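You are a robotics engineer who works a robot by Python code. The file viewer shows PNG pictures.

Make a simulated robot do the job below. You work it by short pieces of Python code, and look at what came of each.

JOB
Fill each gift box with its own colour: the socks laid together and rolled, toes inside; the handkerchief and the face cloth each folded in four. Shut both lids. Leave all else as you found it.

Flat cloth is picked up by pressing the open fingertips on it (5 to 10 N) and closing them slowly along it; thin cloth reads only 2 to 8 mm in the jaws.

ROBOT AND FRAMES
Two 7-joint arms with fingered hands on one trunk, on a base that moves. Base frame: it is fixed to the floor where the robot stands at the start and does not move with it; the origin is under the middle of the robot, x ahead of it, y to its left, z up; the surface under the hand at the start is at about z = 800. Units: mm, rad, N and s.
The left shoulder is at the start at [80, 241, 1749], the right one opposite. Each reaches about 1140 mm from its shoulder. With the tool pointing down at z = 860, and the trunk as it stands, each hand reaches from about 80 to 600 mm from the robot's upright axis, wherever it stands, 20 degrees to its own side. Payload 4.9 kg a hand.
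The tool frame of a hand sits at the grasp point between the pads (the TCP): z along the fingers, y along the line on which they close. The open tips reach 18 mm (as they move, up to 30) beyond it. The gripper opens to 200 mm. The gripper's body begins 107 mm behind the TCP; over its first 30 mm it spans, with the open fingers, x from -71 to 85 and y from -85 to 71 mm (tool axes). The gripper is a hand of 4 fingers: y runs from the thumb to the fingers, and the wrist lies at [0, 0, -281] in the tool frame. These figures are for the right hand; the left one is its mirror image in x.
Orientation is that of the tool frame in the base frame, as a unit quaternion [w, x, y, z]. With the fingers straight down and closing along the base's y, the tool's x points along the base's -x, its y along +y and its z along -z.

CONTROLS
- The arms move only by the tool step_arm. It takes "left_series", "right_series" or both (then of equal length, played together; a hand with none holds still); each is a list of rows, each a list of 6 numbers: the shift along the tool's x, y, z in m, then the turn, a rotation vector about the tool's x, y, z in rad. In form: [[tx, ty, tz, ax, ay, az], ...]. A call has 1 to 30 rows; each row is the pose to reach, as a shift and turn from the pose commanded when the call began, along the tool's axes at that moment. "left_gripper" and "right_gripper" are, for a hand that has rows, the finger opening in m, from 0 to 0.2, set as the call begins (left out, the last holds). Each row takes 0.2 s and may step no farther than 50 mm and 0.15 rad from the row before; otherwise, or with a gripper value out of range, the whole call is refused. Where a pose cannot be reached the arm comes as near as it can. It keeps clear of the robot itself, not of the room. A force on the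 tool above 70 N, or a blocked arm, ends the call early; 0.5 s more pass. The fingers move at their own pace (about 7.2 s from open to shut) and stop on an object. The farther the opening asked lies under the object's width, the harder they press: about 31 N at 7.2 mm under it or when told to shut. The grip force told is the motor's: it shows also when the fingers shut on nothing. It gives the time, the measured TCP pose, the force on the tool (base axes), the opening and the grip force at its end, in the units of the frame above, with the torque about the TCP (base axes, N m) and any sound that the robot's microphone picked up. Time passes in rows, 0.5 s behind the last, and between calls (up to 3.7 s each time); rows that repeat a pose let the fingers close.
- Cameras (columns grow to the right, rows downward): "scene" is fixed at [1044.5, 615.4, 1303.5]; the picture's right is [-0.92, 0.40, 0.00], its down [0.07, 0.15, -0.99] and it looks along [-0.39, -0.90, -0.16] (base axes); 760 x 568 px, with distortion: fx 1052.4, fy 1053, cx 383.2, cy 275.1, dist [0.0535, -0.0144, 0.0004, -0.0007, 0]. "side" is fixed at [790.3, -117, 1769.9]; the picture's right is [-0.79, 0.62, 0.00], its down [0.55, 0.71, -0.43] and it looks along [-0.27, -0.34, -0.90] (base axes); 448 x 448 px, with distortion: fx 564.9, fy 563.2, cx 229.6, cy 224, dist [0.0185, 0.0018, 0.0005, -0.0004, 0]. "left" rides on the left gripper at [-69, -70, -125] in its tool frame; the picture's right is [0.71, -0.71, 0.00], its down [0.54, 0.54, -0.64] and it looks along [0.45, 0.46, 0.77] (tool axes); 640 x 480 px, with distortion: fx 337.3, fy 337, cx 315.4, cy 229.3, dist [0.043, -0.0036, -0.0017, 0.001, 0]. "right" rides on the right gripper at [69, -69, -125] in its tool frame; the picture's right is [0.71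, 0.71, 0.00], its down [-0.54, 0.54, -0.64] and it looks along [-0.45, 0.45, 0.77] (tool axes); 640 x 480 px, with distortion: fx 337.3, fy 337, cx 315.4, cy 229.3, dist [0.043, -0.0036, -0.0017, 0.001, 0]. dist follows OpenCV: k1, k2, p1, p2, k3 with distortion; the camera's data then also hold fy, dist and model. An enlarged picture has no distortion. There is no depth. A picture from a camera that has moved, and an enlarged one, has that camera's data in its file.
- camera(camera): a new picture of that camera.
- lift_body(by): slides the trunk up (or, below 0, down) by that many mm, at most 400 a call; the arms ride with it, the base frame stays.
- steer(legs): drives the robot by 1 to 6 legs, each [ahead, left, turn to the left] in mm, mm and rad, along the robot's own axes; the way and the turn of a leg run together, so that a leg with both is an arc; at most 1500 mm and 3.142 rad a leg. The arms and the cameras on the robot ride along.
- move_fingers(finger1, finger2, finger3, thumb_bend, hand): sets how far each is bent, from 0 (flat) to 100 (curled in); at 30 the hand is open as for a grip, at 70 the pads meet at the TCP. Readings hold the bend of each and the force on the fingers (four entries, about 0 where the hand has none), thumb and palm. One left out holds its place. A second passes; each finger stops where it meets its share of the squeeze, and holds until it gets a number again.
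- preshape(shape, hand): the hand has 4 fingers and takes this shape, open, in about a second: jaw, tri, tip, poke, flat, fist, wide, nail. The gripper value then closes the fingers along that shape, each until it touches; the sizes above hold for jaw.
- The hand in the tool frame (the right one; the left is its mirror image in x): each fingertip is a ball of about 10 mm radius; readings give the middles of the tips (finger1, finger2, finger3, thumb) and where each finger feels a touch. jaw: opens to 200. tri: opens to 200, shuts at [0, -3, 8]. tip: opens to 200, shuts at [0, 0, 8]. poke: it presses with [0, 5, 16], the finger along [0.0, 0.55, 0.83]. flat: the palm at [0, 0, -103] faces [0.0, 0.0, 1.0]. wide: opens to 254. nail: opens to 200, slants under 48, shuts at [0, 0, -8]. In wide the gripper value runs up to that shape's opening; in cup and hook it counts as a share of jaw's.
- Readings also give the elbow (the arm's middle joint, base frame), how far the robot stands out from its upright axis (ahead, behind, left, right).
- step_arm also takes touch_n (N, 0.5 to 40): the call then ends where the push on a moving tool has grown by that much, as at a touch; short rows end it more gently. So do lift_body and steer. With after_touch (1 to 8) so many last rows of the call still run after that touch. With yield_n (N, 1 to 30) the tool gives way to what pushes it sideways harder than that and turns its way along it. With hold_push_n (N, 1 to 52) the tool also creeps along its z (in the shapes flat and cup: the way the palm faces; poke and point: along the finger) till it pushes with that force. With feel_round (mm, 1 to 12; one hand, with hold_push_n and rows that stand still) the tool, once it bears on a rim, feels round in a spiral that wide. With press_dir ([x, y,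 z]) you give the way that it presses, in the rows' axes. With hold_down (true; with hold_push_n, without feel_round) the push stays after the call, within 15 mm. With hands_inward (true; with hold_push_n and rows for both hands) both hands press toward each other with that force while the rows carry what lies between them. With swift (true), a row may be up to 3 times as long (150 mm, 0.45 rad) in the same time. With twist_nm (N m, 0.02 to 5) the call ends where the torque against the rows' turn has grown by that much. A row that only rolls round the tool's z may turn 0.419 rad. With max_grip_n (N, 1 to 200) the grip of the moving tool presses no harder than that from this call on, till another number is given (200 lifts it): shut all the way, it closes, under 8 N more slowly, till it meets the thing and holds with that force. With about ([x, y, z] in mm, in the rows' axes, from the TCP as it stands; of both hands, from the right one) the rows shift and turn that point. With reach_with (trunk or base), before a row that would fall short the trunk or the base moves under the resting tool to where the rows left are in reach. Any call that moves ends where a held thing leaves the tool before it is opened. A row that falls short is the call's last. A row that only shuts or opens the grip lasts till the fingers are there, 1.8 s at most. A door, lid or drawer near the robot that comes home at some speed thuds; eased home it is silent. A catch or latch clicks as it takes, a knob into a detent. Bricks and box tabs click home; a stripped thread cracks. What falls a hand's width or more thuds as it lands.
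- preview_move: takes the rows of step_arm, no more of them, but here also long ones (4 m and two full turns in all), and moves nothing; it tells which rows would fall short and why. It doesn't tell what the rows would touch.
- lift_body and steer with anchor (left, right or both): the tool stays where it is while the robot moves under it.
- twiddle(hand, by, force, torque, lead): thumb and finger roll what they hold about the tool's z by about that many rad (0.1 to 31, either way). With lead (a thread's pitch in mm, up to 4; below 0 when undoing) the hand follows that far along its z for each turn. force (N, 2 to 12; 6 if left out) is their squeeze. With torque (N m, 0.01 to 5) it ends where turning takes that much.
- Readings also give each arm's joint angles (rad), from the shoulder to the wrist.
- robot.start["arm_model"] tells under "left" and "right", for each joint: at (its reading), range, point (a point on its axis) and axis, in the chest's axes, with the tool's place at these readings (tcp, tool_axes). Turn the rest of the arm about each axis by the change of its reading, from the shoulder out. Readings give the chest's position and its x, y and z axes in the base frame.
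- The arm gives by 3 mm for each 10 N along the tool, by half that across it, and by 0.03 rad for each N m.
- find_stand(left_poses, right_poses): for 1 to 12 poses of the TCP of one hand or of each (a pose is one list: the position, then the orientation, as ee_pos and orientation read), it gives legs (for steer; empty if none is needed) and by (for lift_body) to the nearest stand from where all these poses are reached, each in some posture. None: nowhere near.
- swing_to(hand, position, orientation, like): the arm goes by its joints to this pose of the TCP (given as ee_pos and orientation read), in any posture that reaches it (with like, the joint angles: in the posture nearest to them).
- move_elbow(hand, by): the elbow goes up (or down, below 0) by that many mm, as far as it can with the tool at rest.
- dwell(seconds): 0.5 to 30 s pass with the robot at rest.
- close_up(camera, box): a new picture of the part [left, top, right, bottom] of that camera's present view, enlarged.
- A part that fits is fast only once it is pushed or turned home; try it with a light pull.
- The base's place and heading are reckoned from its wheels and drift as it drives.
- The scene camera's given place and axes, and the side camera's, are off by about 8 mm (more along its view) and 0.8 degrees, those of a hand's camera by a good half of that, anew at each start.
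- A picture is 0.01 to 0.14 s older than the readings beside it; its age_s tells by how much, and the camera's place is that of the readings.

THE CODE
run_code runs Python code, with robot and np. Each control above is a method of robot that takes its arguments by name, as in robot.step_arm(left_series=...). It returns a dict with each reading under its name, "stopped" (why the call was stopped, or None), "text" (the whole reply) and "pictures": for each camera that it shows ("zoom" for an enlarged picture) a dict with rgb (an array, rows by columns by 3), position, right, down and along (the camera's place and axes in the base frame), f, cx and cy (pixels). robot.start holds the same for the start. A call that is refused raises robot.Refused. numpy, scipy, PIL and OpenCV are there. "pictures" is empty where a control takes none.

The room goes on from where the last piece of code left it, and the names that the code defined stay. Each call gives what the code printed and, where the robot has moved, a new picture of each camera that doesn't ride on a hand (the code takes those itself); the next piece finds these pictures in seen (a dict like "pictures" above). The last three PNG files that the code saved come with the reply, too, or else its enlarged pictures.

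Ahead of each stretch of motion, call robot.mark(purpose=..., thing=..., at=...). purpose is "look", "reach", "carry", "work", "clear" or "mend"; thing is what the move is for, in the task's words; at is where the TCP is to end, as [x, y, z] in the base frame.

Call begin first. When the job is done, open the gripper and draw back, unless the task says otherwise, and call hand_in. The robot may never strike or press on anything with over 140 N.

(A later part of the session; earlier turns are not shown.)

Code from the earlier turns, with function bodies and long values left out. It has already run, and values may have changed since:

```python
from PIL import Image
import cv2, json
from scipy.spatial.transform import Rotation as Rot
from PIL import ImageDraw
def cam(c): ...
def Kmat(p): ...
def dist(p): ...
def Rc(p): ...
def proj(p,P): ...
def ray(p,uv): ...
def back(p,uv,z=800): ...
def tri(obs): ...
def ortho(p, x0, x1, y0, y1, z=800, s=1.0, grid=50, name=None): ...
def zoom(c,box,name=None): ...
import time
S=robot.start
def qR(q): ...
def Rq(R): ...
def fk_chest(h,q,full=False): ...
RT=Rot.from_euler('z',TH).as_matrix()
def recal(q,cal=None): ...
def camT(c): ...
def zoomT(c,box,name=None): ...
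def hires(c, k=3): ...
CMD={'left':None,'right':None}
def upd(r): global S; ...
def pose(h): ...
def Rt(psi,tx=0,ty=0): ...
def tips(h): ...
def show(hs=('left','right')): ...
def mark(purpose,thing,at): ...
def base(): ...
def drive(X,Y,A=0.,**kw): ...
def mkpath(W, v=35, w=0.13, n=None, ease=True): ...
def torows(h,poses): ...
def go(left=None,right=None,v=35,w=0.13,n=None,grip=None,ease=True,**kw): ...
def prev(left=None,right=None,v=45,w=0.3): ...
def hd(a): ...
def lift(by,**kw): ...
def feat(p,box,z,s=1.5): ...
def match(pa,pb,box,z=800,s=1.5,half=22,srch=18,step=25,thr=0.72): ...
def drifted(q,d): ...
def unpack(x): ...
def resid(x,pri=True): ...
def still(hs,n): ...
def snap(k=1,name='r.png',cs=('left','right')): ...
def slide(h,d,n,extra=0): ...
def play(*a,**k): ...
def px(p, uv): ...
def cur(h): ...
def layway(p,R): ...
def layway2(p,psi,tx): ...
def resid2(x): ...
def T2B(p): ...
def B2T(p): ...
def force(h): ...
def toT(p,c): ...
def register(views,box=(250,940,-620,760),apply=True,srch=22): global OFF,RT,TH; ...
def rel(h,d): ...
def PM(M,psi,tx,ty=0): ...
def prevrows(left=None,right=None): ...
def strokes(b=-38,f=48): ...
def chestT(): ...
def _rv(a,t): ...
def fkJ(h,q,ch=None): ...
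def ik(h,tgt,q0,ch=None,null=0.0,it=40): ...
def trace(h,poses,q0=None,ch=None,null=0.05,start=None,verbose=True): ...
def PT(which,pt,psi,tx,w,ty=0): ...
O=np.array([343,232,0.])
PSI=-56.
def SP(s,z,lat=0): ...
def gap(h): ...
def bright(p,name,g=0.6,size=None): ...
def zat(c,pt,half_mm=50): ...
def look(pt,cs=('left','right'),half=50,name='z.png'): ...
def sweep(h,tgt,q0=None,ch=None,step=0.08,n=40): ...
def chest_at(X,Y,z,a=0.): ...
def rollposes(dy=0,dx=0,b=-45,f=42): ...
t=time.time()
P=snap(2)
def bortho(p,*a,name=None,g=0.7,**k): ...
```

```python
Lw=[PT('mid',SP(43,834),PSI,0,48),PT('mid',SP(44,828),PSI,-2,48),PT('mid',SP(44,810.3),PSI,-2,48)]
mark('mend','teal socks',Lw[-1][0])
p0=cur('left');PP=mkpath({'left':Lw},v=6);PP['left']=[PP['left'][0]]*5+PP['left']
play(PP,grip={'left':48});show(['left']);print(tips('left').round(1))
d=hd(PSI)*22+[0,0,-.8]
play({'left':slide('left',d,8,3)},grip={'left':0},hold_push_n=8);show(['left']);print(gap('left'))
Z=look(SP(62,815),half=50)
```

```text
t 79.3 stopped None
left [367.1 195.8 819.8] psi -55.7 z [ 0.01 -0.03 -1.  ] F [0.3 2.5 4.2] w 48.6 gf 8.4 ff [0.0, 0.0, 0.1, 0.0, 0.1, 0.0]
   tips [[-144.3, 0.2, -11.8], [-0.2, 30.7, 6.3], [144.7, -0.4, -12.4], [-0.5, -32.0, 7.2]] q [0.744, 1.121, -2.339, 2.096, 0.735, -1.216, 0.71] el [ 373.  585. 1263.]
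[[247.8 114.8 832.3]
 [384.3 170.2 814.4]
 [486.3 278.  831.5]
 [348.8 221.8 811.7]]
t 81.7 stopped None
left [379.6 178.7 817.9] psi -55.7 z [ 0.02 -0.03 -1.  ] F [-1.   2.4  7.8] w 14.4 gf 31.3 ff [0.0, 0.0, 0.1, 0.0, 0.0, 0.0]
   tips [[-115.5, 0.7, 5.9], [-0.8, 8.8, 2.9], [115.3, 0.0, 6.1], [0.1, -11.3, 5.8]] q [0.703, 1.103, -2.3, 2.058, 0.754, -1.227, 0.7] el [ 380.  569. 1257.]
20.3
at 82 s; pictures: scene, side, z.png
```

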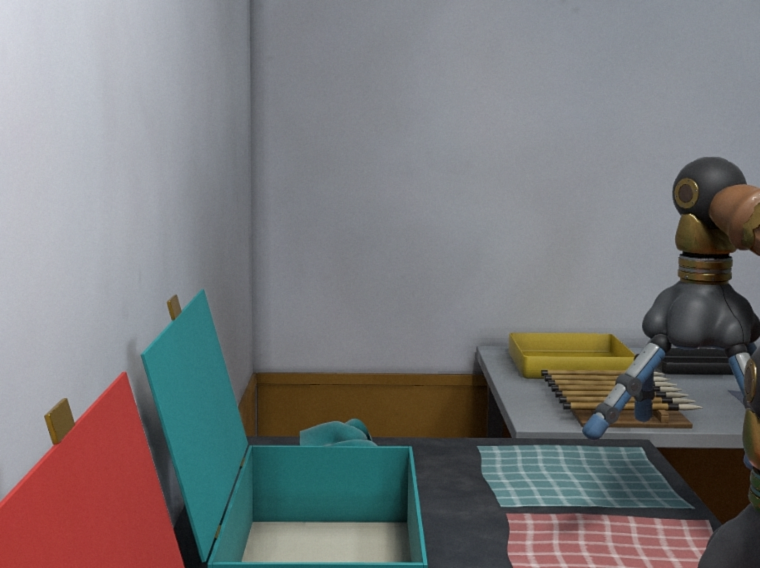

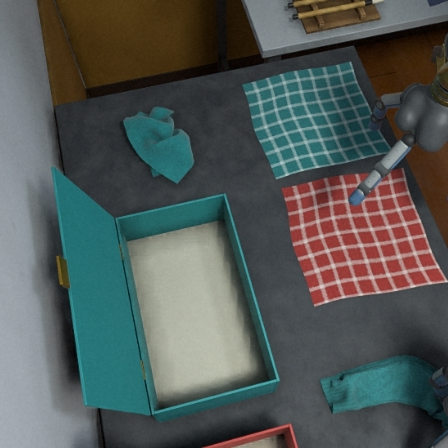

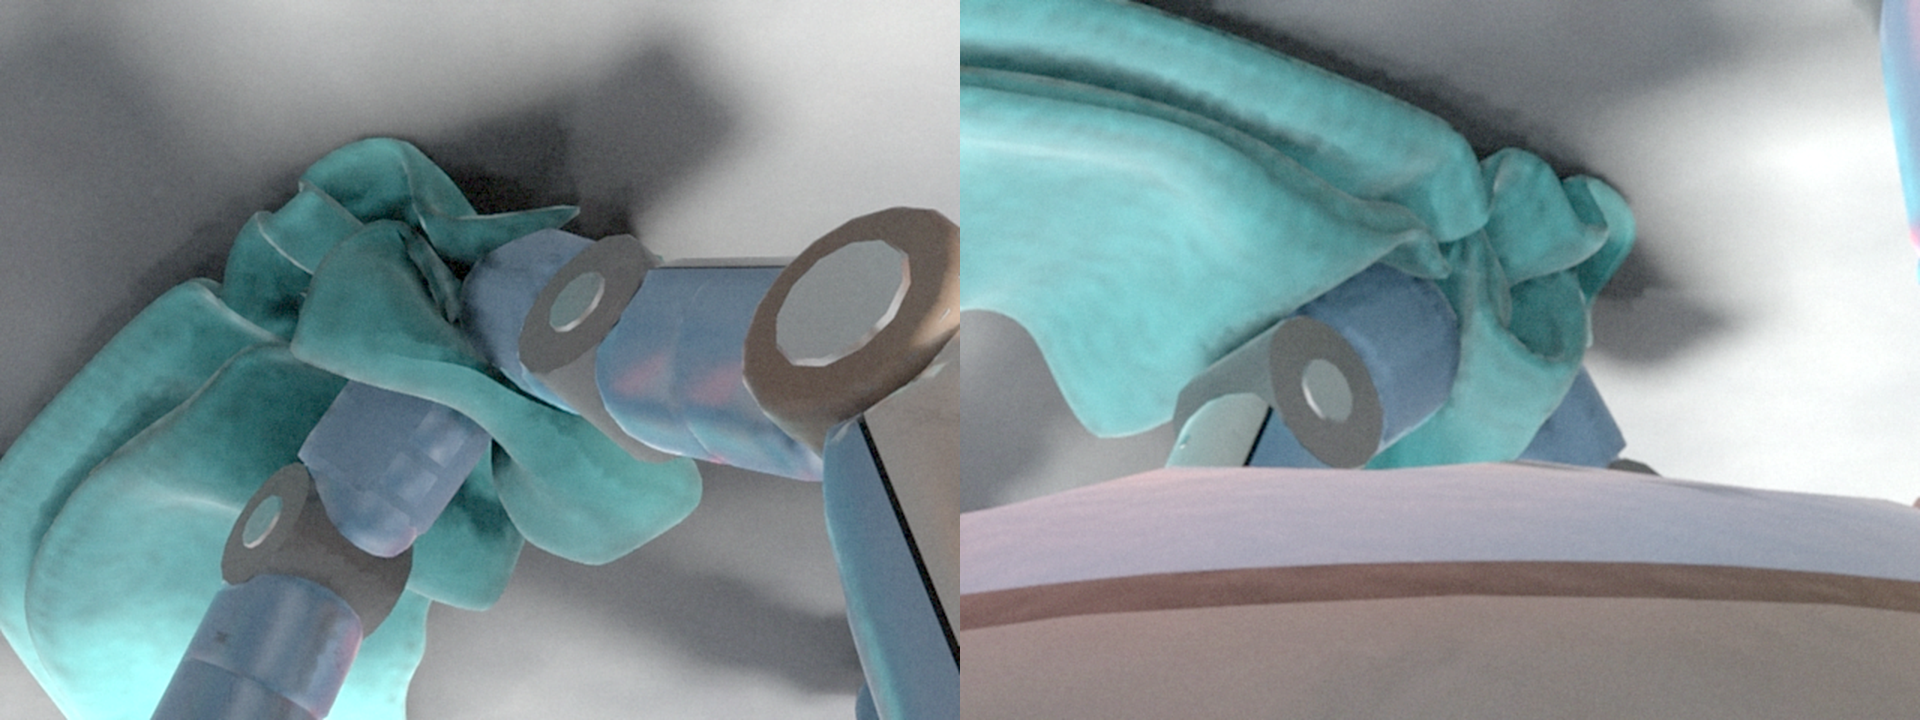

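```python
mark('work','teal socks',SP(40,822))
go([PT('mid',SP(64,828),PSI,-8,0),PT('mid',SP(60,842),PSI,-22,0)],v=8,w=0.1);show(['left']);print(gap('left'))
Z=look(SP(62,822),half=55)
```

```text
t 83.4 stopped None
left [374.6 184.8 848.6] psi -55.8 z [ 0.21 -0.31 -0.93] F [ 0.3 -0.3  1.2] w 14.0 gf 31.2 ff [0.1, 0.0, 0.0, 0.0, 0.0, 0.0]
   tips [[-115.5, 0.7, 5.9], [-0.8, 8.8, 2.9], [115.3, 0.0, 6.1], [0.1, -11.3, 5.8]] q [1.004, 1.126, -2.466, 2.232, 0.361, -0.974, 0.737] el [ 297.  656. 1262.]
20.3
at 84 s; pictures: scene, side, z.png
```

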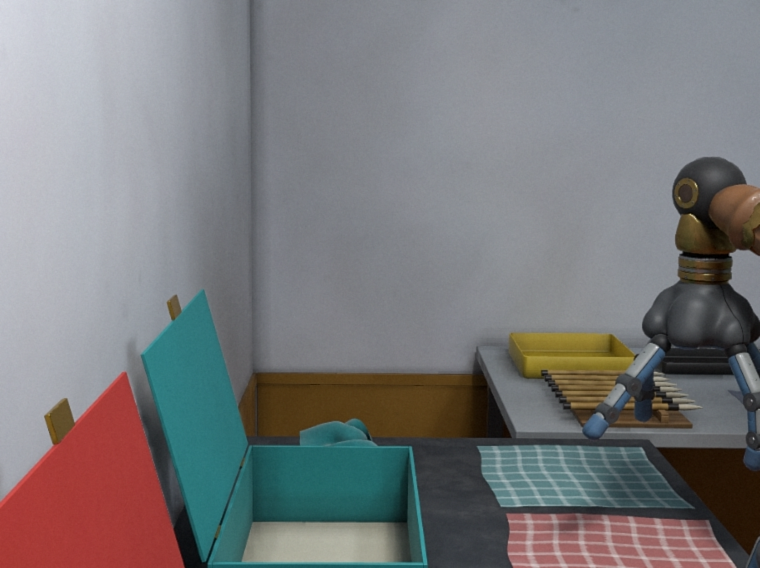

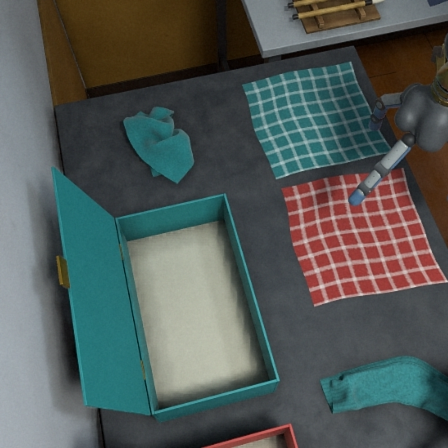

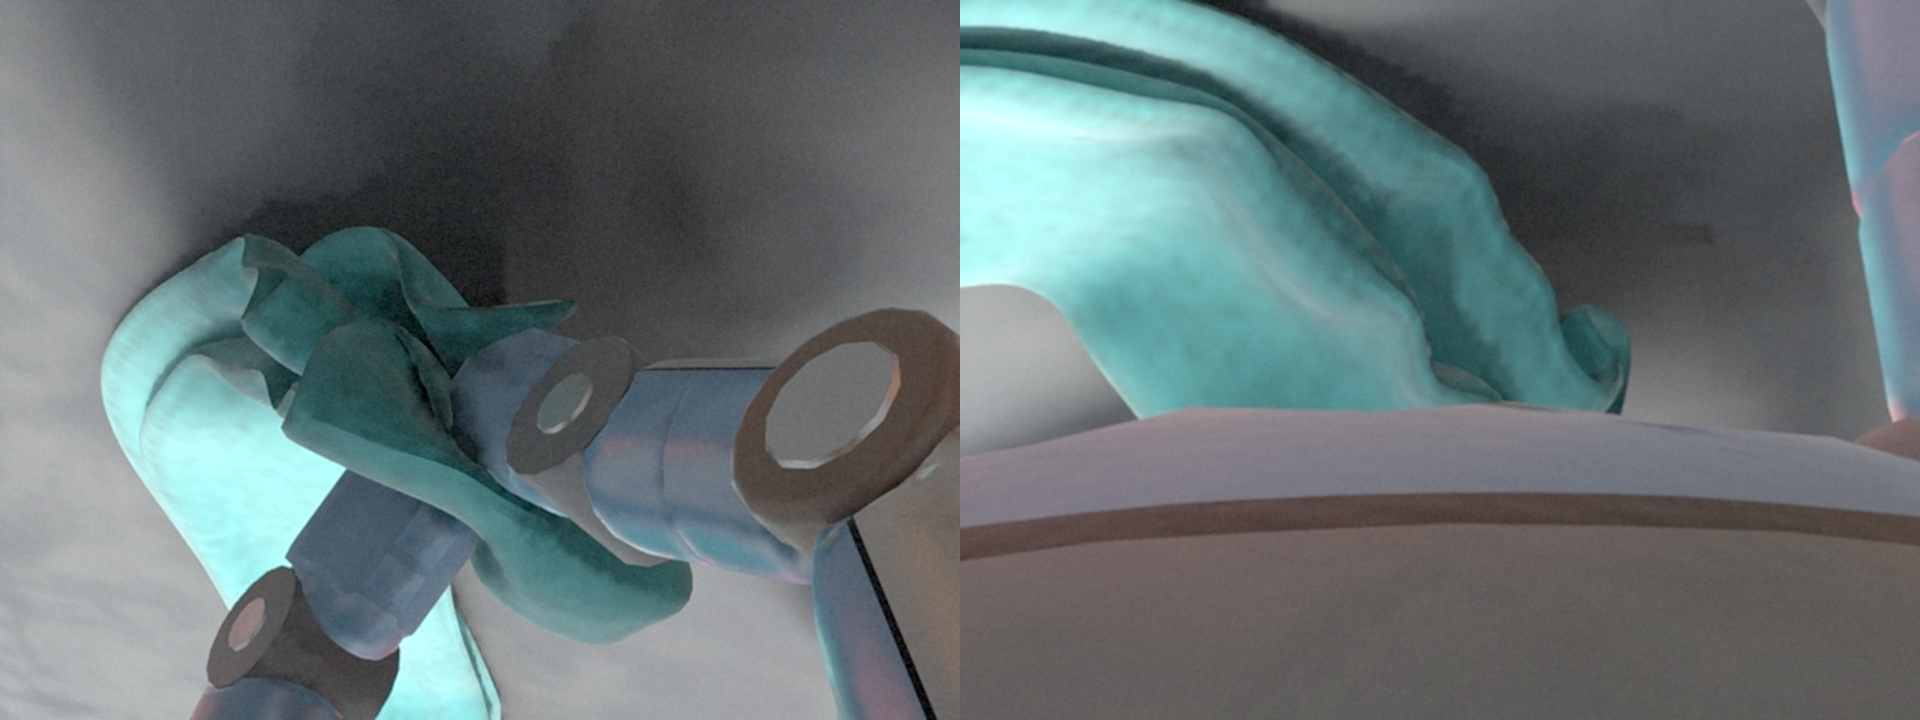

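```python
Lw=[PT('mid',SP(56,834),PSI,-33,0),PT('rear',SP(38,812.5),PSI,-35,0)]
r=prev(Lw,w=0.1)
def wcurve(w0,w1,n,delay=0.0,rate=5.6):
    return [float(np.clip(w0+np.sign(w1-w0)*rate*max(0,i+1-delay),min(w0,w1),max(w0,w1))) for i in range(n)]
if 'every row' in r['text']:
    go(Lw,v=7,w=0.1);show(['left']);print(tips('left').round(1))
    Z=look(SP(48,818),half=55)
```

```text
left hand would fall short: row 3, 4 (row 3: joint 3 at its end (1 is at the shoulder); short by 4.0 mm and 0.017 rad; another posture of the arm reaches the last pose; with reach_with the robot looks for a place from which the rows are in reach)
left fingertips at the last pose, as now bent (base frame): [[304.0, 11.0, 819.0], [417.0, 26.0, 827.0], [530.0, 52.0, 819.0], [415.0, 41.0, 813.0]]
at 87 s; pictures: scene, side
```

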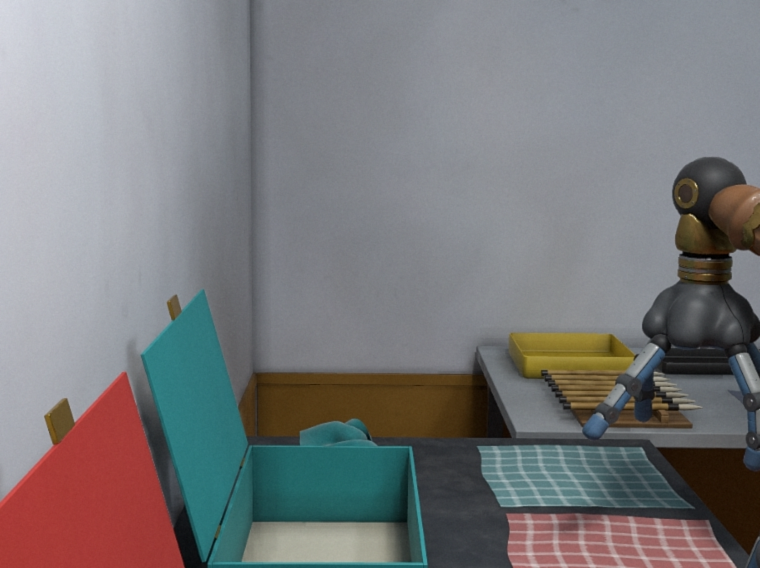

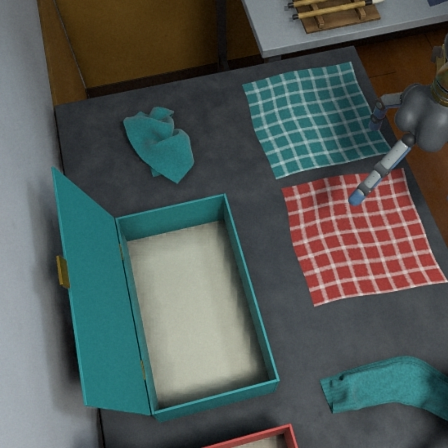

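```python
r=drive(-85,101,0,anchor='both');show()
P=snap(3);register([P['left'],P['right']]);show()
Lw=[PT('mid',SP(56,835),PSI,-38,0),PT('rear',SP(38,814),PSI,-42,0)]
r=prev(Lw,w=0.1)
```

```text
base [-8.3867e+01  9.8417e+01 -1.0000e-03] None
t 93.4 stopped None
left [376.3 184.2 848.5] psi -55.9 z [ 0.21 -0.31 -0.93] F [-2.1 -0.8  1.2] w 14.0 gf 30.6 ff [0.0, 0.0, 0.1, 0.0, 0.0, 0.0]
   tips [[-115.5, 0.7, 5.9], [-0.8, 8.8, 2.9], [115.3, 0.0, 6.1], [0.1, -11.3, 5.8]] q [0.906, 1.185, -2.349, 2.11, 0.531, -0.878, 0.675] el [ 265.  642. 1289.]
right [ 331.5 -225.6  934.4] psi 114.9 z [ 0.  0. -1.] F [ 2.2  1.1 -1.9] w 169.2 gf 0.0 ff [0.0, 0.0, 0.0, 0.0, 0.1, 0.1]
   tips [[143.8, -0.8, -11.3], [-0.2, 95.6, 8.1], [-146.5, 0.3, -13.0], [0.7, -95.1, 7.9]] q [-1.436, 0.524, 2.033, 2.279, -0.506, -1.974, -2.871] el [  58.   61. 1087.]
register n 104 inl 96 shift [-0.9 -0.   0.6] at [514. -15.] spread [97. 77.]
t 93.4 stopped None
left [375.3 184.  848.5] psi -55.9 z [ 0.21 -0.31 -0.93] F [-2.1 -0.8  1.2] w 14.0 gf 30.6 ff [0.0, 0.0, 0.1, 0.0, 0.0, 0.0]
   tips [[-115.5, 0.7, 5.9], [-0.8, 8.8, 2.9], [115.3, 0.0, 6.1], [0.1, -11.3, 5.8]] q [0.906, 1.185, -2.349, 2.11, 0.531, -0.878, 0.675] el [ 264.  642. 1289.]
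right [ 330.7 -225.8  934.4] psi 114.9 z [ 0.  0. -1.] F [ 2.2  1.1 -1.9] w 169.2 gf 0.0 ff [0.0, 0.0, 0.0, 0.0, 0.1, 0.1]
   tips [[143.8, -0.8, -11.3], [-0.2, 95.6, 8.1], [-146.5, 0.3, -13.0], [0.7, -95.1, 7.9]] q [-1.436, 0.524, 2.033, 2.279, -0.506, -1.974, -2.871] el [  57.   61. 1087.]
every row is in reach
left fingertips at the last pose, as now bent (base frame): [[304.0, 13.0, 823.0], [417.0, 28.0, 831.0], [530.0, 54.0, 823.0], [416.0, 41.0, 815.0]]
at 93 s; pictures: scene, side, r.png
```

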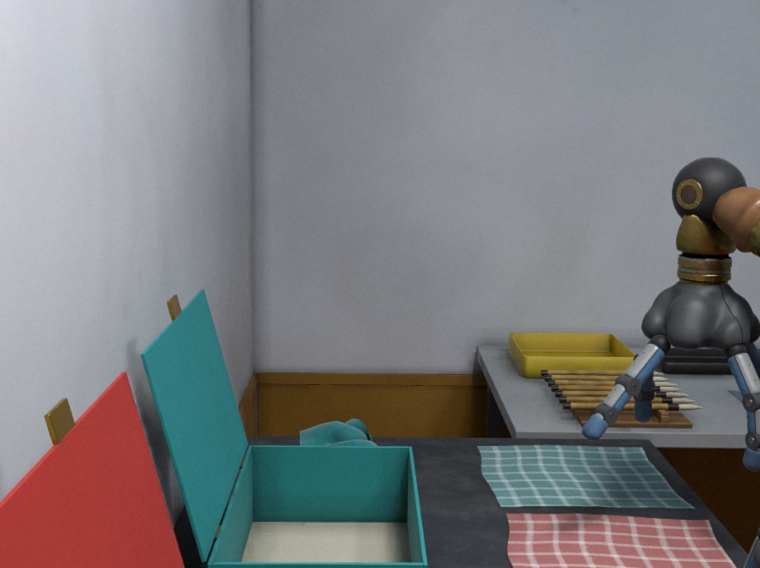

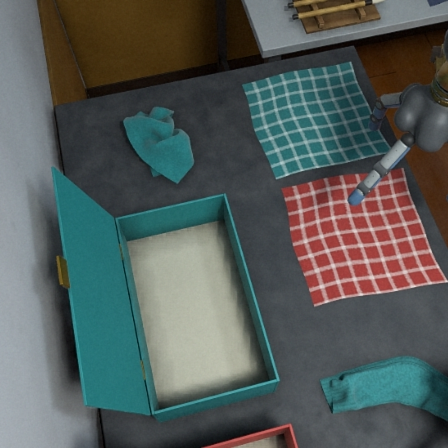

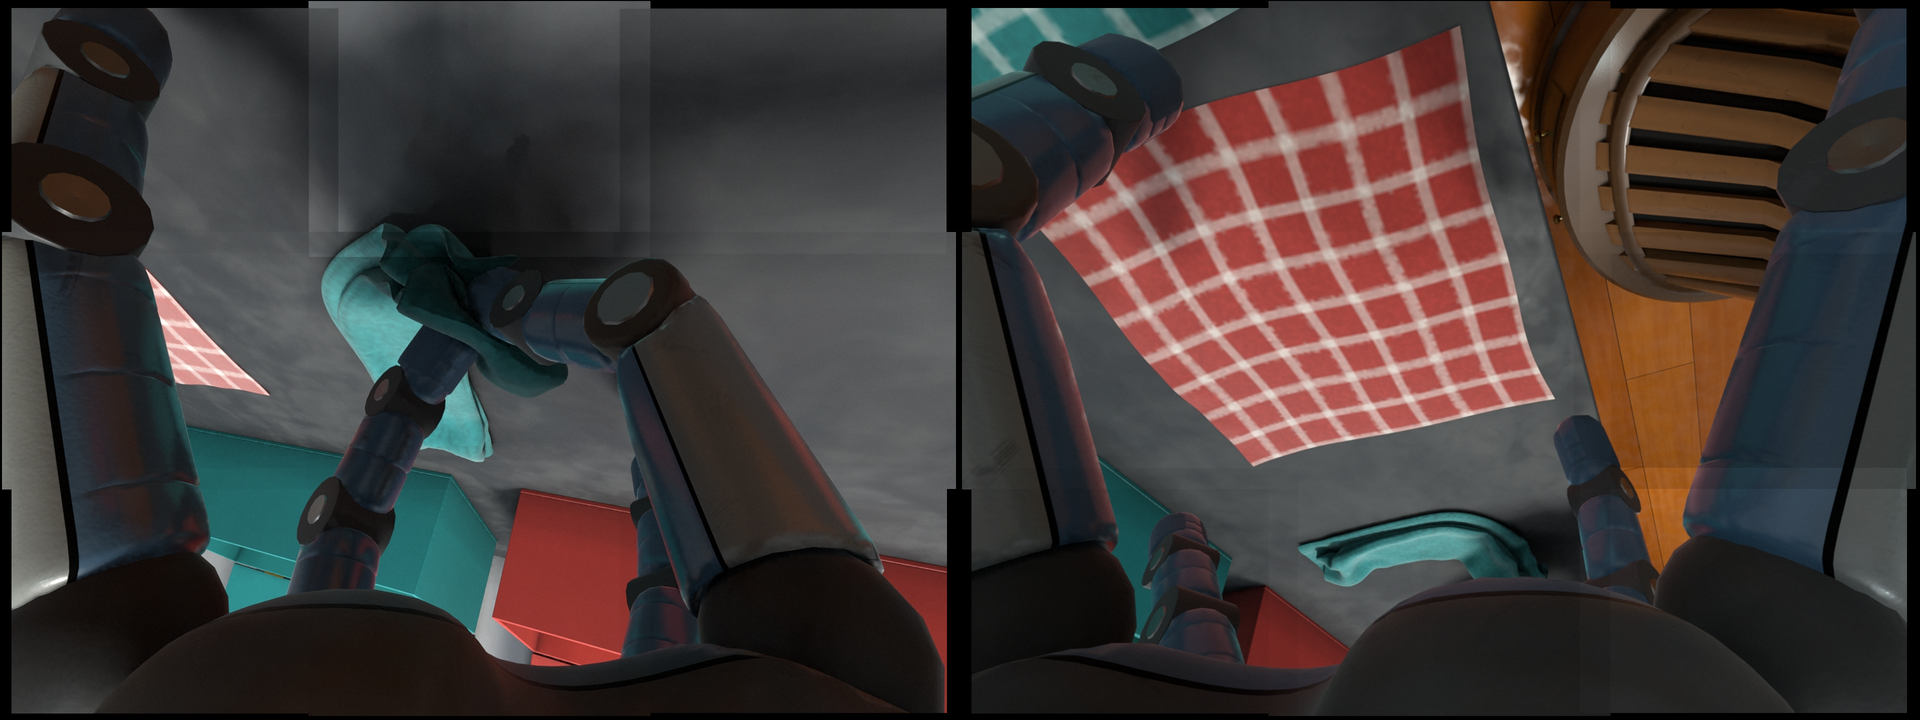

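```python
Lw=[PT('mid',SP(56,836),PSI,-38,0),PT('rear',SP(36,814.5),PSI,-41,0)]
go(Lw,v=7,w=0.1);show(['left']);print(tips('left').round(1))
Z=look(SP(48,818),half=55)
```

```text
t 95.3 stopped None
left [364.2 200.6 826.8] psi -56.1 z [ 0.36 -0.54 -0.76] F [-1.3 -1.8  3.3] w 14.0 gf 31.2 ff [0.0, 0.0, 0.1, 0.0, 0.0, 0.0]
   tips [[-115.5, 0.7, 5.9], [-0.8, 8.8, 2.9], [115.3, 0.0, 6.1], [0.1, -11.3, 5.8]] q [1.243, 1.079, -2.513, 2.051, 0.171, -0.492, 0.623] el [ 135.  693. 1242.]
[[270.8 132.4 823.3]
 [368.3 193.  830.4]
 [462.1 261.6 821.7]
 [361.6 204.5 815. ]]
at 95 s; pictures: scene, side, z.png
```

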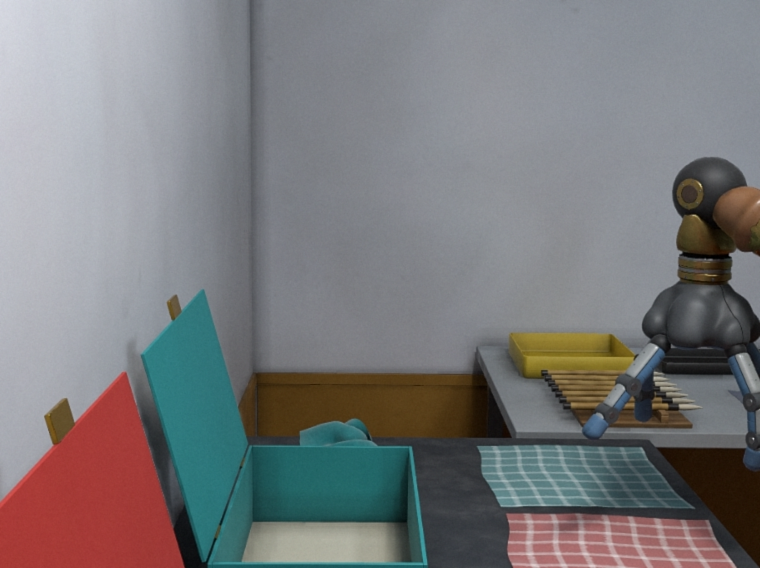

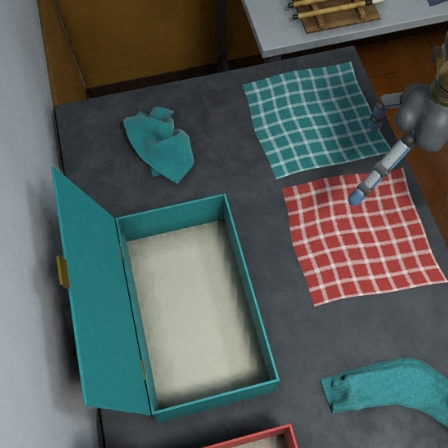

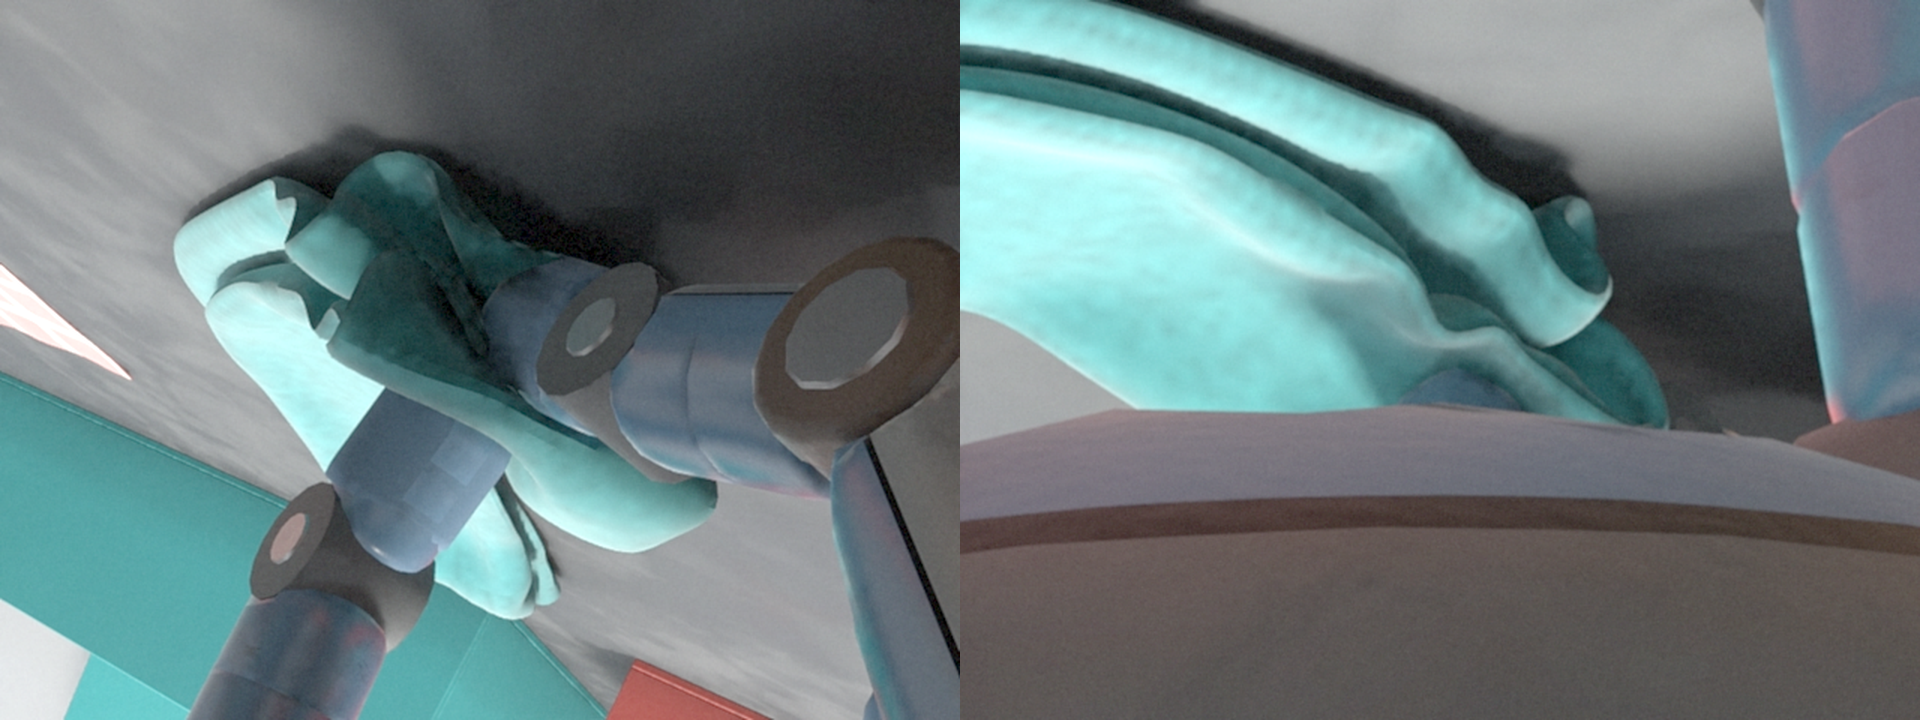

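```python
def camof(h,p,R):
    sx=1 if h=='right' else -1
    return p+R@np.array([69*sx,-69,-125]),R@np.array([-.451*sx,.455,.766])
def viewpose(h,cpos,target,roll=0,up=6):
    # tool pose that puts the camera at cpos with target 'up' degrees above the picture middle
    sx=1 if h=='right' else -1
    a=np.array([-.451*sx,.455,.766]);a/=np.linalg.norm(a);r=np.array([.707,.707*sx,0]);r-=a*(r@a);r/=np.linalg.norm(r);dn=np.cross(a,r)
    A=np.asarray(target,float)-cpos;A/=np.linalg.norm(A)
    Dn=np.array([0,0,1.])-A*A[2];Dn/=np.linalg.norm(Dn);Rr=np.cross(Dn,A)
    Rw=np.array([Rr,Dn,A]).T@Rot.from_euler('z',roll,degrees=True).as_matrix()@Rot.from_euler('x',-up,degrees=True).as_matrix()
    R=Rw@np.array([r,dn,a])
    return np.asarray(cpos,float)-R@np.array([69*sx,-69,-125]),R
vp=viewpose('right',np.array([255,-230,1000.]),[400,160,820],up=-3)
print(vp[0].round(),vp[1].round(2))
qn=np.array(S['right_joint angles'])
for q0 in ([0.9,1.0,-2.2,2.1,0.7,-1.5,-1],[-1.5,-0.7,0.7,2.1,0.7,-1.5,-1]):
    q,mg,e,pts=ik('right',vp,q0,null=0.03,it=80);q,mg,e,pts=ik('right',vp,q)
    print(q.round(2),mg.min().round(2),round(e,4),pts[3].round())
    for f in np.linspace(0,1,9):
        p,R,J,pts=fkJ('right',qn*(1-f)+q*f);print('   ',p.round(),R[:,2].round(2),pts[3].round())
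```

```text
[304. -99. 925.] [[-0.89 -0.44  0.14]
 [-0.36  0.85  0.38]
 [-0.29  0.28 -0.92]]
[ 1.52  1.2  -2.33  2.34  0.84 -0.95 -0.96] 0.23 0.0 [  46. -538. 1298.]
    [ 328. -221.  937.] [ 0. -0. -1.] [  57.   67. 1087.]
    [ 532. -181. 1088.] [ 0.49  0.03 -0.87] [ 153.   72. 1119.]
    [ 661. -165. 1322.] [ 0.85  0.02 -0.52] [ 247.   36. 1155.]
    [ 687. -123. 1551.] [ 0.99  0.07 -0.12] [ 320.  -38. 1192.]
    [ 658.  -25. 1667.] [0.96 0.24 0.11] [ 359. -142. 1225.]
    [ 641.   78. 1610.] [0.9  0.43 0.03] [ 354. -261. 1250.]
    [ 628.   97. 1399.] [ 0.8   0.5  -0.32] [ 299. -380. 1267.]
    [ 535.    8. 1130.] [ 0.56  0.42 -0.71] [ 194. -479. 1282.]
    [304. -99. 925.] [ 0.14  0.38 -0.92] [  46. -538. 1298.]
[-1.2  -0.79  0.86  2.34  0.81 -1.38 -1.39] 0.23 0.0 [ -86. -425. 1152.]
    [ 328. -221.  937.] [ 0. -0. -1.] [  57.   67. 1087.]
    [ 403. -259.  976.] [ 0.21 -0.11 -0.97] [  55.    2. 1061.]
    [ 463. -268. 1015.] [ 0.39 -0.14 -0.91] [  48.  -64. 1044.]
    [ 503. -251. 1043.] [ 0.51 -0.11 -0.85] [  36. -131. 1038.]
    [ 518. -217. 1050.] [ 0.57 -0.03 -0.82] [  19. -198. 1041.]
    [ 505. -176. 1035.] [ 0.56  0.08 -0.83] [  -2. -262. 1054.]
    [ 464. -138. 1003.] [ 0.48  0.19 -0.86] [ -28. -322. 1078.]
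    [ 395. -112.  962.] [ 0.33  0.3  -0.9 ] [ -56. -377. 1111.]
    [304. -99. 925.] [ 0.14  0.38 -0.92] [ -86. -425. 1152.]
at 95 s; pictures: none, as the robot has not moved
```

```python
vp=viewpose('right',np.array([262,-250,985.]),[400,160,820],up=-4)
print(vp[0].round(),vp[1].round(2))
for t_ in [[146,0,-13],[-146,0,-13],[0,95,8],[0,-95,8]]: print((vp[0]+vp[1]@np.array(t_)).round())
r=prev(None,[vp],w=0.1,v=30)
for r_ in sweep('right',vp,n=24)[::4]: print(r_[0],r_[1].round(2),'%.2f j%d'%(r_[2],r_[3]),r_[4].round())
```

```text
[ 308. -116.  913.] [[-0.87 -0.46  0.14]
 [-0.38  0.83  0.4 ]
 [-0.3   0.3  -0.9 ]]
[ 178. -177.  881.]
[434. -66. 969.]
[265. -34. 935.]
[ 353. -192.  878.]
right hand would fall short: row 5, 6 (row 5: joint 6, 7 at its end (1 is at the shoulder); short by 7.0 mm and 0.035 rad; another posture of the arm reaches the last pose; with reach_with the robot looks for a place from which the rows are in reach)
right fingertips at the last pose, as now bent (base frame): [[97.0, -231.0, 880.0], [231.0, -136.0, 935.0], [373.0, -233.0, 969.0], [248.0, -316.0, 877.0]]
-24 [-2.69  0.33  3.05  2.29  0.45 -1.94 -2.22] -0.82 j1 [-102.  -86. 1048.]
-20 [-2.45  0.35  2.87  2.29  0.38 -1.98 -2.31] -0.59 j1 [ -88.  -54. 1050.]
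-16 [-2.22  0.38  2.7   2.29  0.31 -2.01 -2.4 ] -0.35 j1 [ -72.  -21. 1054.]
-12 [-1.99  0.43  2.54  2.29  0.22 -2.04 -2.52] -0.12 j1 [ -49.   16. 1063.]
-8 [-1.77  0.5   2.42  2.29  0.1  -2.06 -2.67] -0.05 j6 [ -19.   55. 1077.]
-4 [-1.58  0.6   2.33  2.29 -0.03 -2.06 -2.84] -0.06 j6 [  20.   95. 1099.]
1 [-1.37  0.75  2.27  2.29 -0.22 -2.04 -3.07] -0.07 j7 [  79.  139. 1137.]
5 [-1.22  0.88  2.26  2.29 -0.37 -1.98 -3.27] -0.26 j7 [ 134.  163. 1178.]
9 [-1.08  1.02  2.28  2.29 -0.51 -1.9  -3.45] -0.45 j7 [ 193.  175. 1226.]
13 [-0.93  1.16  2.32  2.29 -0.63 -1.79 -3.63] -0.63 j7 [ 254.  170. 1280.]
17 [-0.79  1.3   2.37  2.29 -0.74 -1.66 -3.8 ] -0.80 j7 [ 311.  147. 1337.]
21 [-0.63  1.44  2.46  2.29 -0.82 -1.5  -3.95] -0.95 j7 [ 362.  106. 1393.]
at 95 s; pictures: scene, side
```

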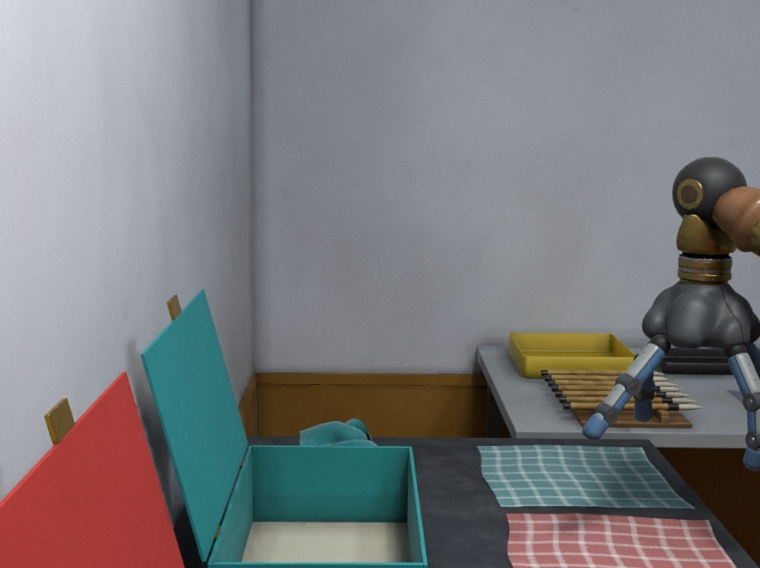

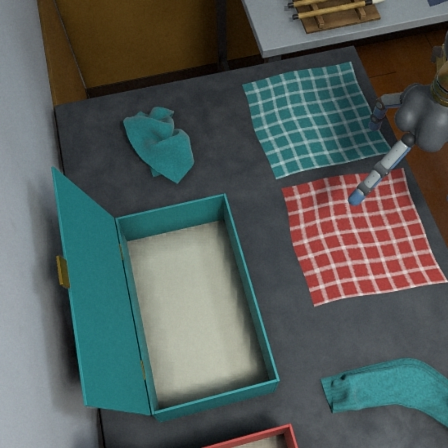

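```python
vp=viewpose('right',np.array([275,-320,990.]),[410,150,820],up=-3)
q,mg,e,pts=ik('right',vp,[-1.5,-0.7,0.7,2.1,0.7,-1.5,-1],null=0.03,it=80);q,mg,e,pts=ik('right',vp,q)
print(vp[0].round(),q.round(2),mg.min())
low=min(min((p+R@np.array(t_))[2] for t_ in [[146,0,-13],[-146,0,-13],[0,95,8],[0,-95,8]]) for p,R in [fkJ('right',qn*(1-f)+q*f)[:2] for f in np.linspace(0,1,21)]);print('lowest tip',low)
def swing(h,tgt,like=None):
    a=dict(hand=h,position=[float(x) for x in T2B(tgt[0])],orientation=[float(x) for x in Rq(RT@tgt[1])])
    if like is not None: a['like']=[float(x) for x in like]
    r=upd(robot.swing_to(**a));CMD[h]=None;print('swing',r['stopped']);return r
mark('look','teal socks',vp[0])
try:
    swing('right',vp,q);show()
except robot.Refused as ex: print('refused',ex)
P=snap(1);Z=look(SP(48,818),half=55)
```

```text
[ 315. -181.  925.] [-1.11 -0.84  1.    2.22  1.07 -1.36 -1.72] 0.31199414720997265
lowest tip 886.792439831794
swing None
t 101.8 stopped None
left [363.9 199.3 827.3] psi -56.1 z [ 0.36 -0.54 -0.76] F [-1.  -1.7  2.7] w 14.0 gf 30.9 ff [0.0, 0.1, 0.0, 0.1, 0.0, 0.1]
   tips [[-115.5, 0.7, 5.9], [-0.8, 8.8, 2.9], [115.3, 0.0, 6.1], [0.1, -11.3, 5.8]] q [1.241, 1.079, -2.513, 2.049, 0.173, -0.492, 0.623] el [ 137.  692. 1243.]
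right [ 315.3 -180.7  925.9] psi 115.4 z [ 0.13  0.45 -0.88] F [ 2.3 -0.6  0.4] w 169.2 gf 0.1 ff [0.0, 0.1, 0.0, 0.0, 0.1, 0.1]
   tips [[143.8, -0.8, -11.3], [-0.2, 95.6, 8.1], [-146.5, 0.3, -13.0], [0.7, -95.1, 7.9]] q [-1.103, -0.833, 0.993, 2.238, 1.056, -1.367, -1.712] el [-117. -438. 1166.]
at 102 s; pictures: scene, side, r.png, z.png
```

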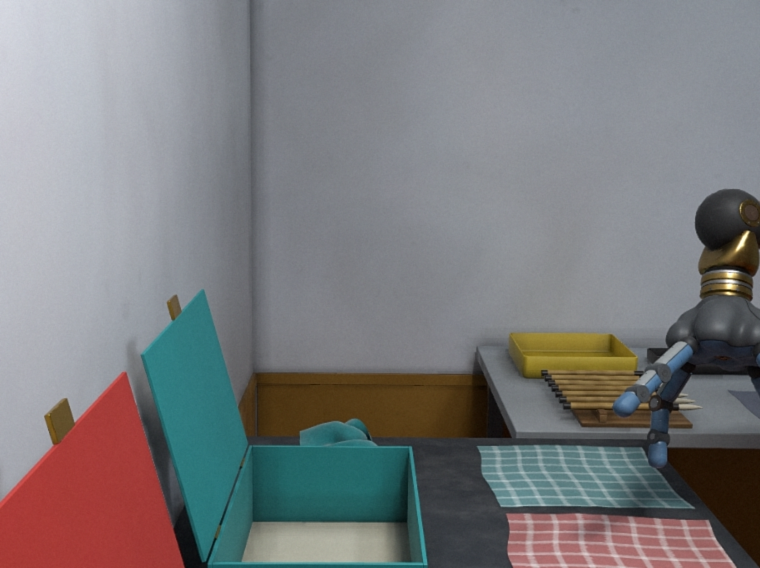

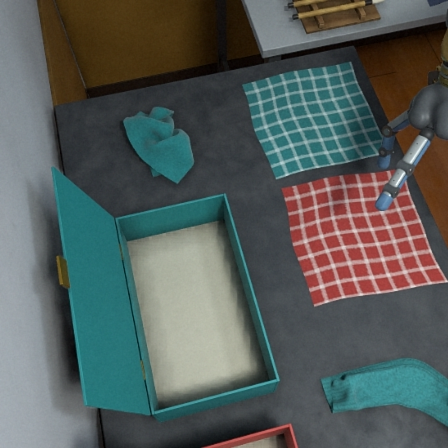

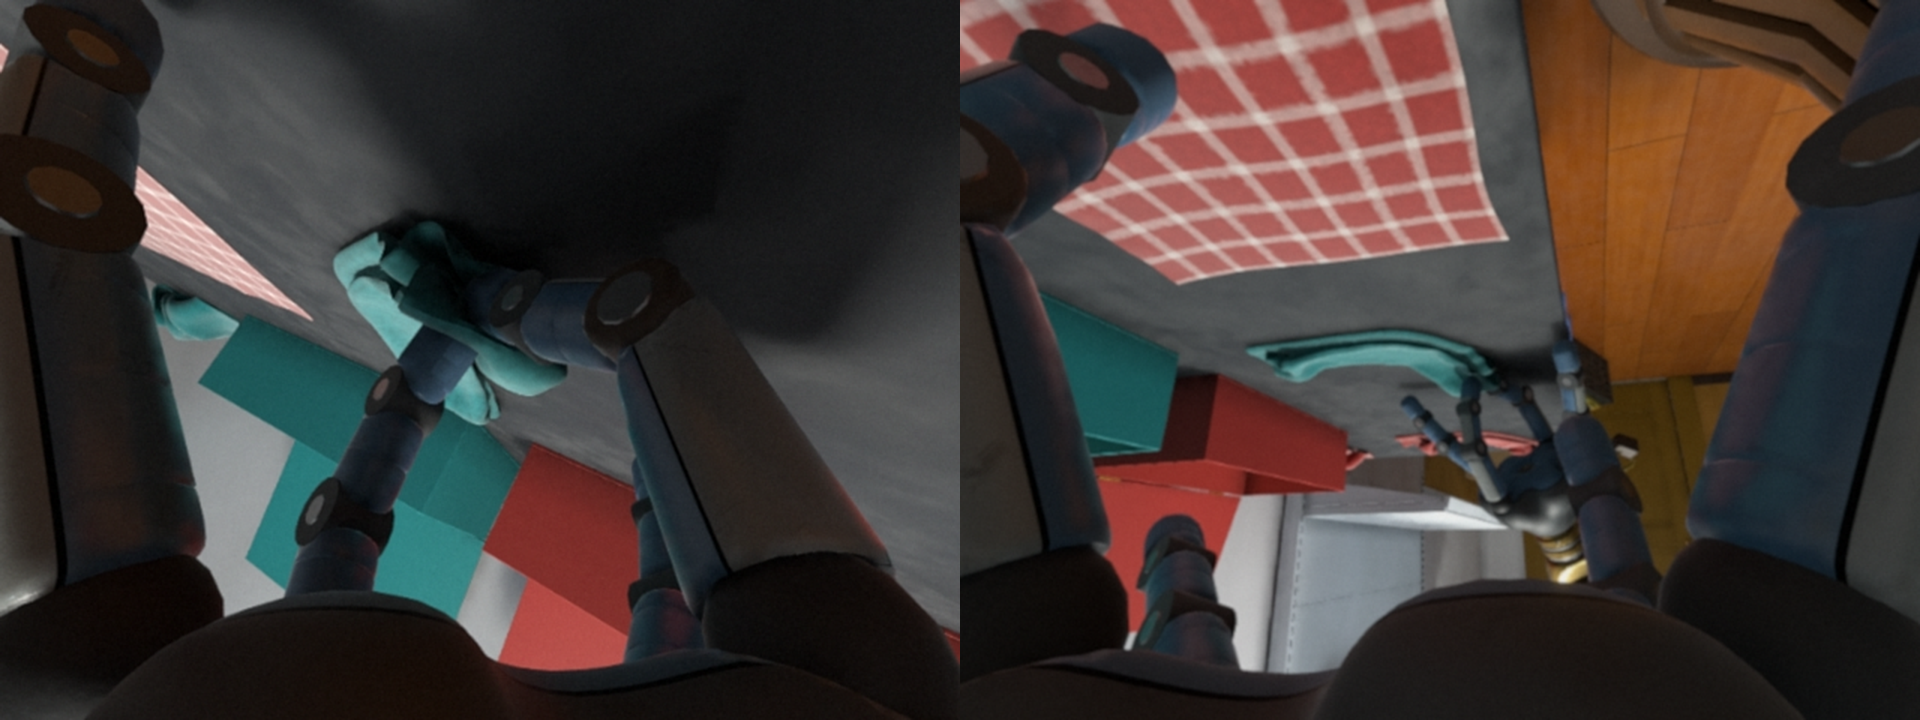

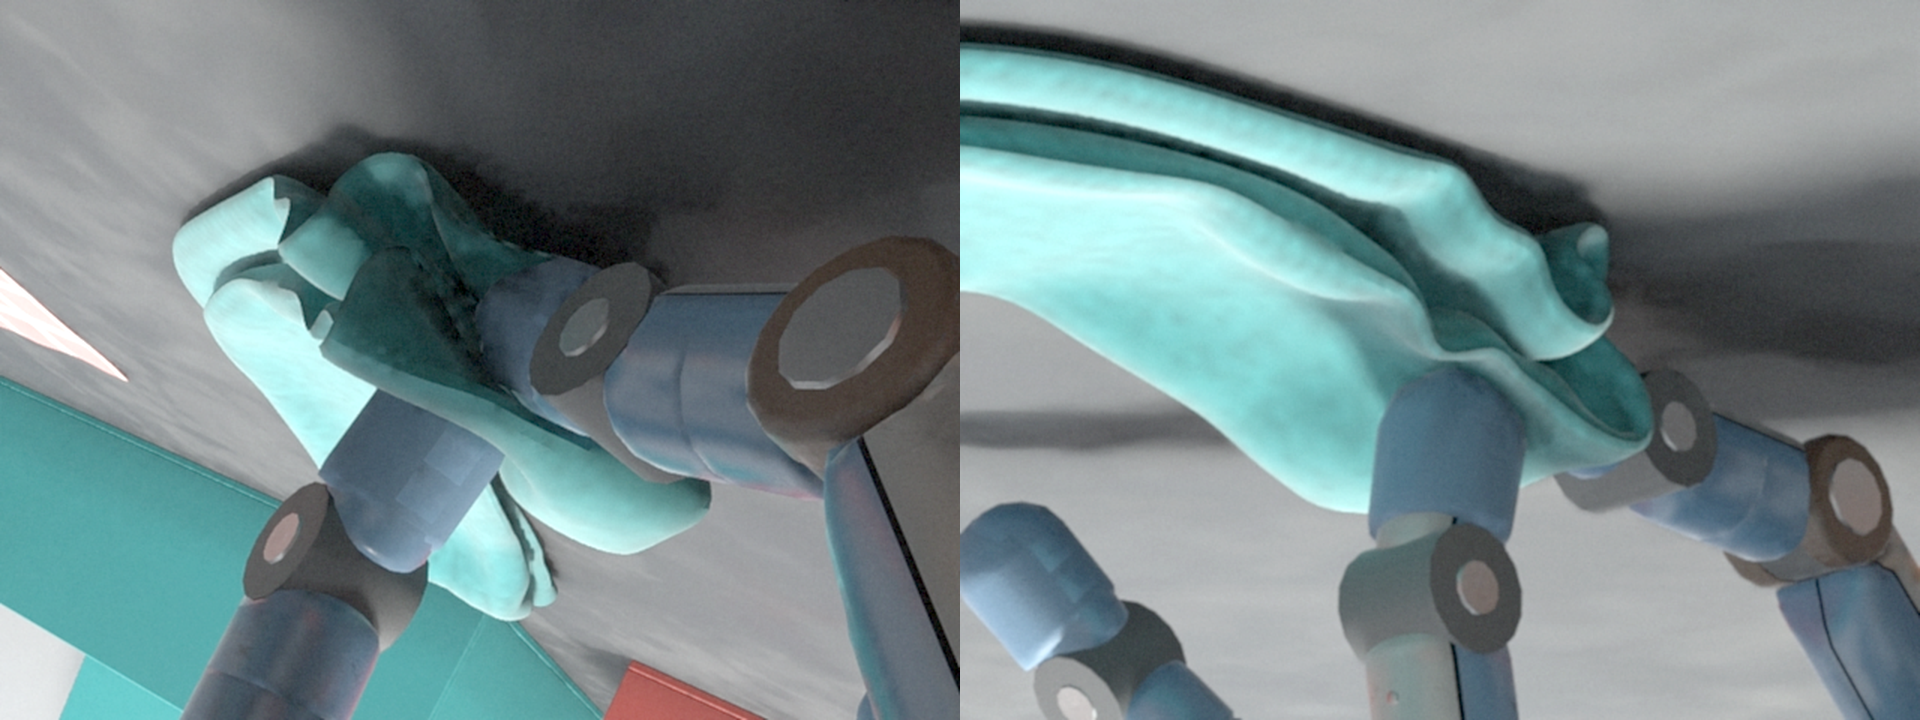

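```python
def upview(c,pt,half=55,size=(960,720),g=0.65,marks=None):
    z=zat(c,pt,half*1.45)
    A=np.asarray(pt,float)-z['position'];D=np.linalg.norm(A);A/=D
    up=np.array([0,0,1.]) if abs(A[2])<0.93 else np.array([1.,0,0])
    dn=-(up-A*(A@up));dn/=np.linalg.norm(dn);rt=np.cross(dn,A)
    f=size[1]/2/(half/D)
    q=dict(position=z['position'],right=rt,down=dn,along=A,f=f,cx=size[0]/2,cy=size[1]/2)
    Hm=Kmat(q)@Rc(q)@Rc(z).T@np.linalg.inv(Kmat(z))
    q['rgb']=cv2.warpPerspective(bright(z,None,g),Hm,size,flags=cv2.INTER_CUBIC)
    return q
def draw(q,lines,col='yellow'):
    I=Image.fromarray(q['rgb']);d=ImageDraw.Draw(I)
    for L_ in lines:
        if isinstance(L_,tuple): 
            u=proj(q,L_[0])[0];d.ellipse([u[0]-2,u[1]-2,u[0]+2,u[1]+2],fill=col);d.text(u+3,L_[1],fill=col)
        else: d.line([tuple(u) for u in proj(q,L_)],fill=col)
    return np.array(I)
def ruler(s0,s1,lat=-32):
    return [(SP(s_,800,lat),str(s_)) for s_ in range(int(s0//10*10),int(s1)+1,10)]
def look(pt,cs=('left','right'),half=55,name='z.png',marks=()):
    Z={c:upview(c,pt,half) for c in cs}
    Image.fromarray(np.hstack([draw(Z[c],marks) for c in cs])).save(name);return Z
def sz(p): 
    d=np.asarray(p)-O;return np.round([d@hd(PSI),d@hd(PSI+90),p[2]],1)
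print(sz(tips('left')[1]),sz(tips('left')[3]))
rows=[PT('front',SP(48,828.5),PSI,-40,0),PT('front',SP(46,828.5),PSI,-36,6),PT('front',SP(43,828),PSI,-30,12),PT('front',SP(39,827.5),PSI,-24,18),PT('front',SP(34,827),PSI,-20,24),PT('front',SP(29,826),PSI,-17,26),PT('front',SP(24,825),PSI,-16,26),PT('front',SP(21,824.5),PSI,-16,26)]
play({'left':rows},grip={'left':26});show(['left']);print(sz(tips('left')[1]),sz(tips('left')[3]))
Z=look(SP(25,818),half=60,marks=ruler(-20,90))
```

```text
[ 47.3  -1.7 830.8] [ 34.   -0.9 815.5]
t 103.9 stopped None
left [340.6 234.3 826.2] psi -55.8 z [ 0.15 -0.23 -0.96] F [-0.7 -0.6  2.1] w 24.8 gf 0.0 ff [0.0, 0.0, 0.0, 0.1, 0.0, 0.0]
   tips [[-146.4, 0.2, -13.1], [-0.2, 23.1, 8.4], [145.8, 0.0, -13.0], [-1.1, -22.2, 7.8]] q [0.929, 1.23, -2.433, 2.121, 0.559, -0.892, 0.675] el [ 258.  656. 1305.]
[ 2.130e+01 -8.000e-01  8.245e+02] [-22.5  -1.8 812.6]
at 104 s; pictures: scene, side, z.png
```

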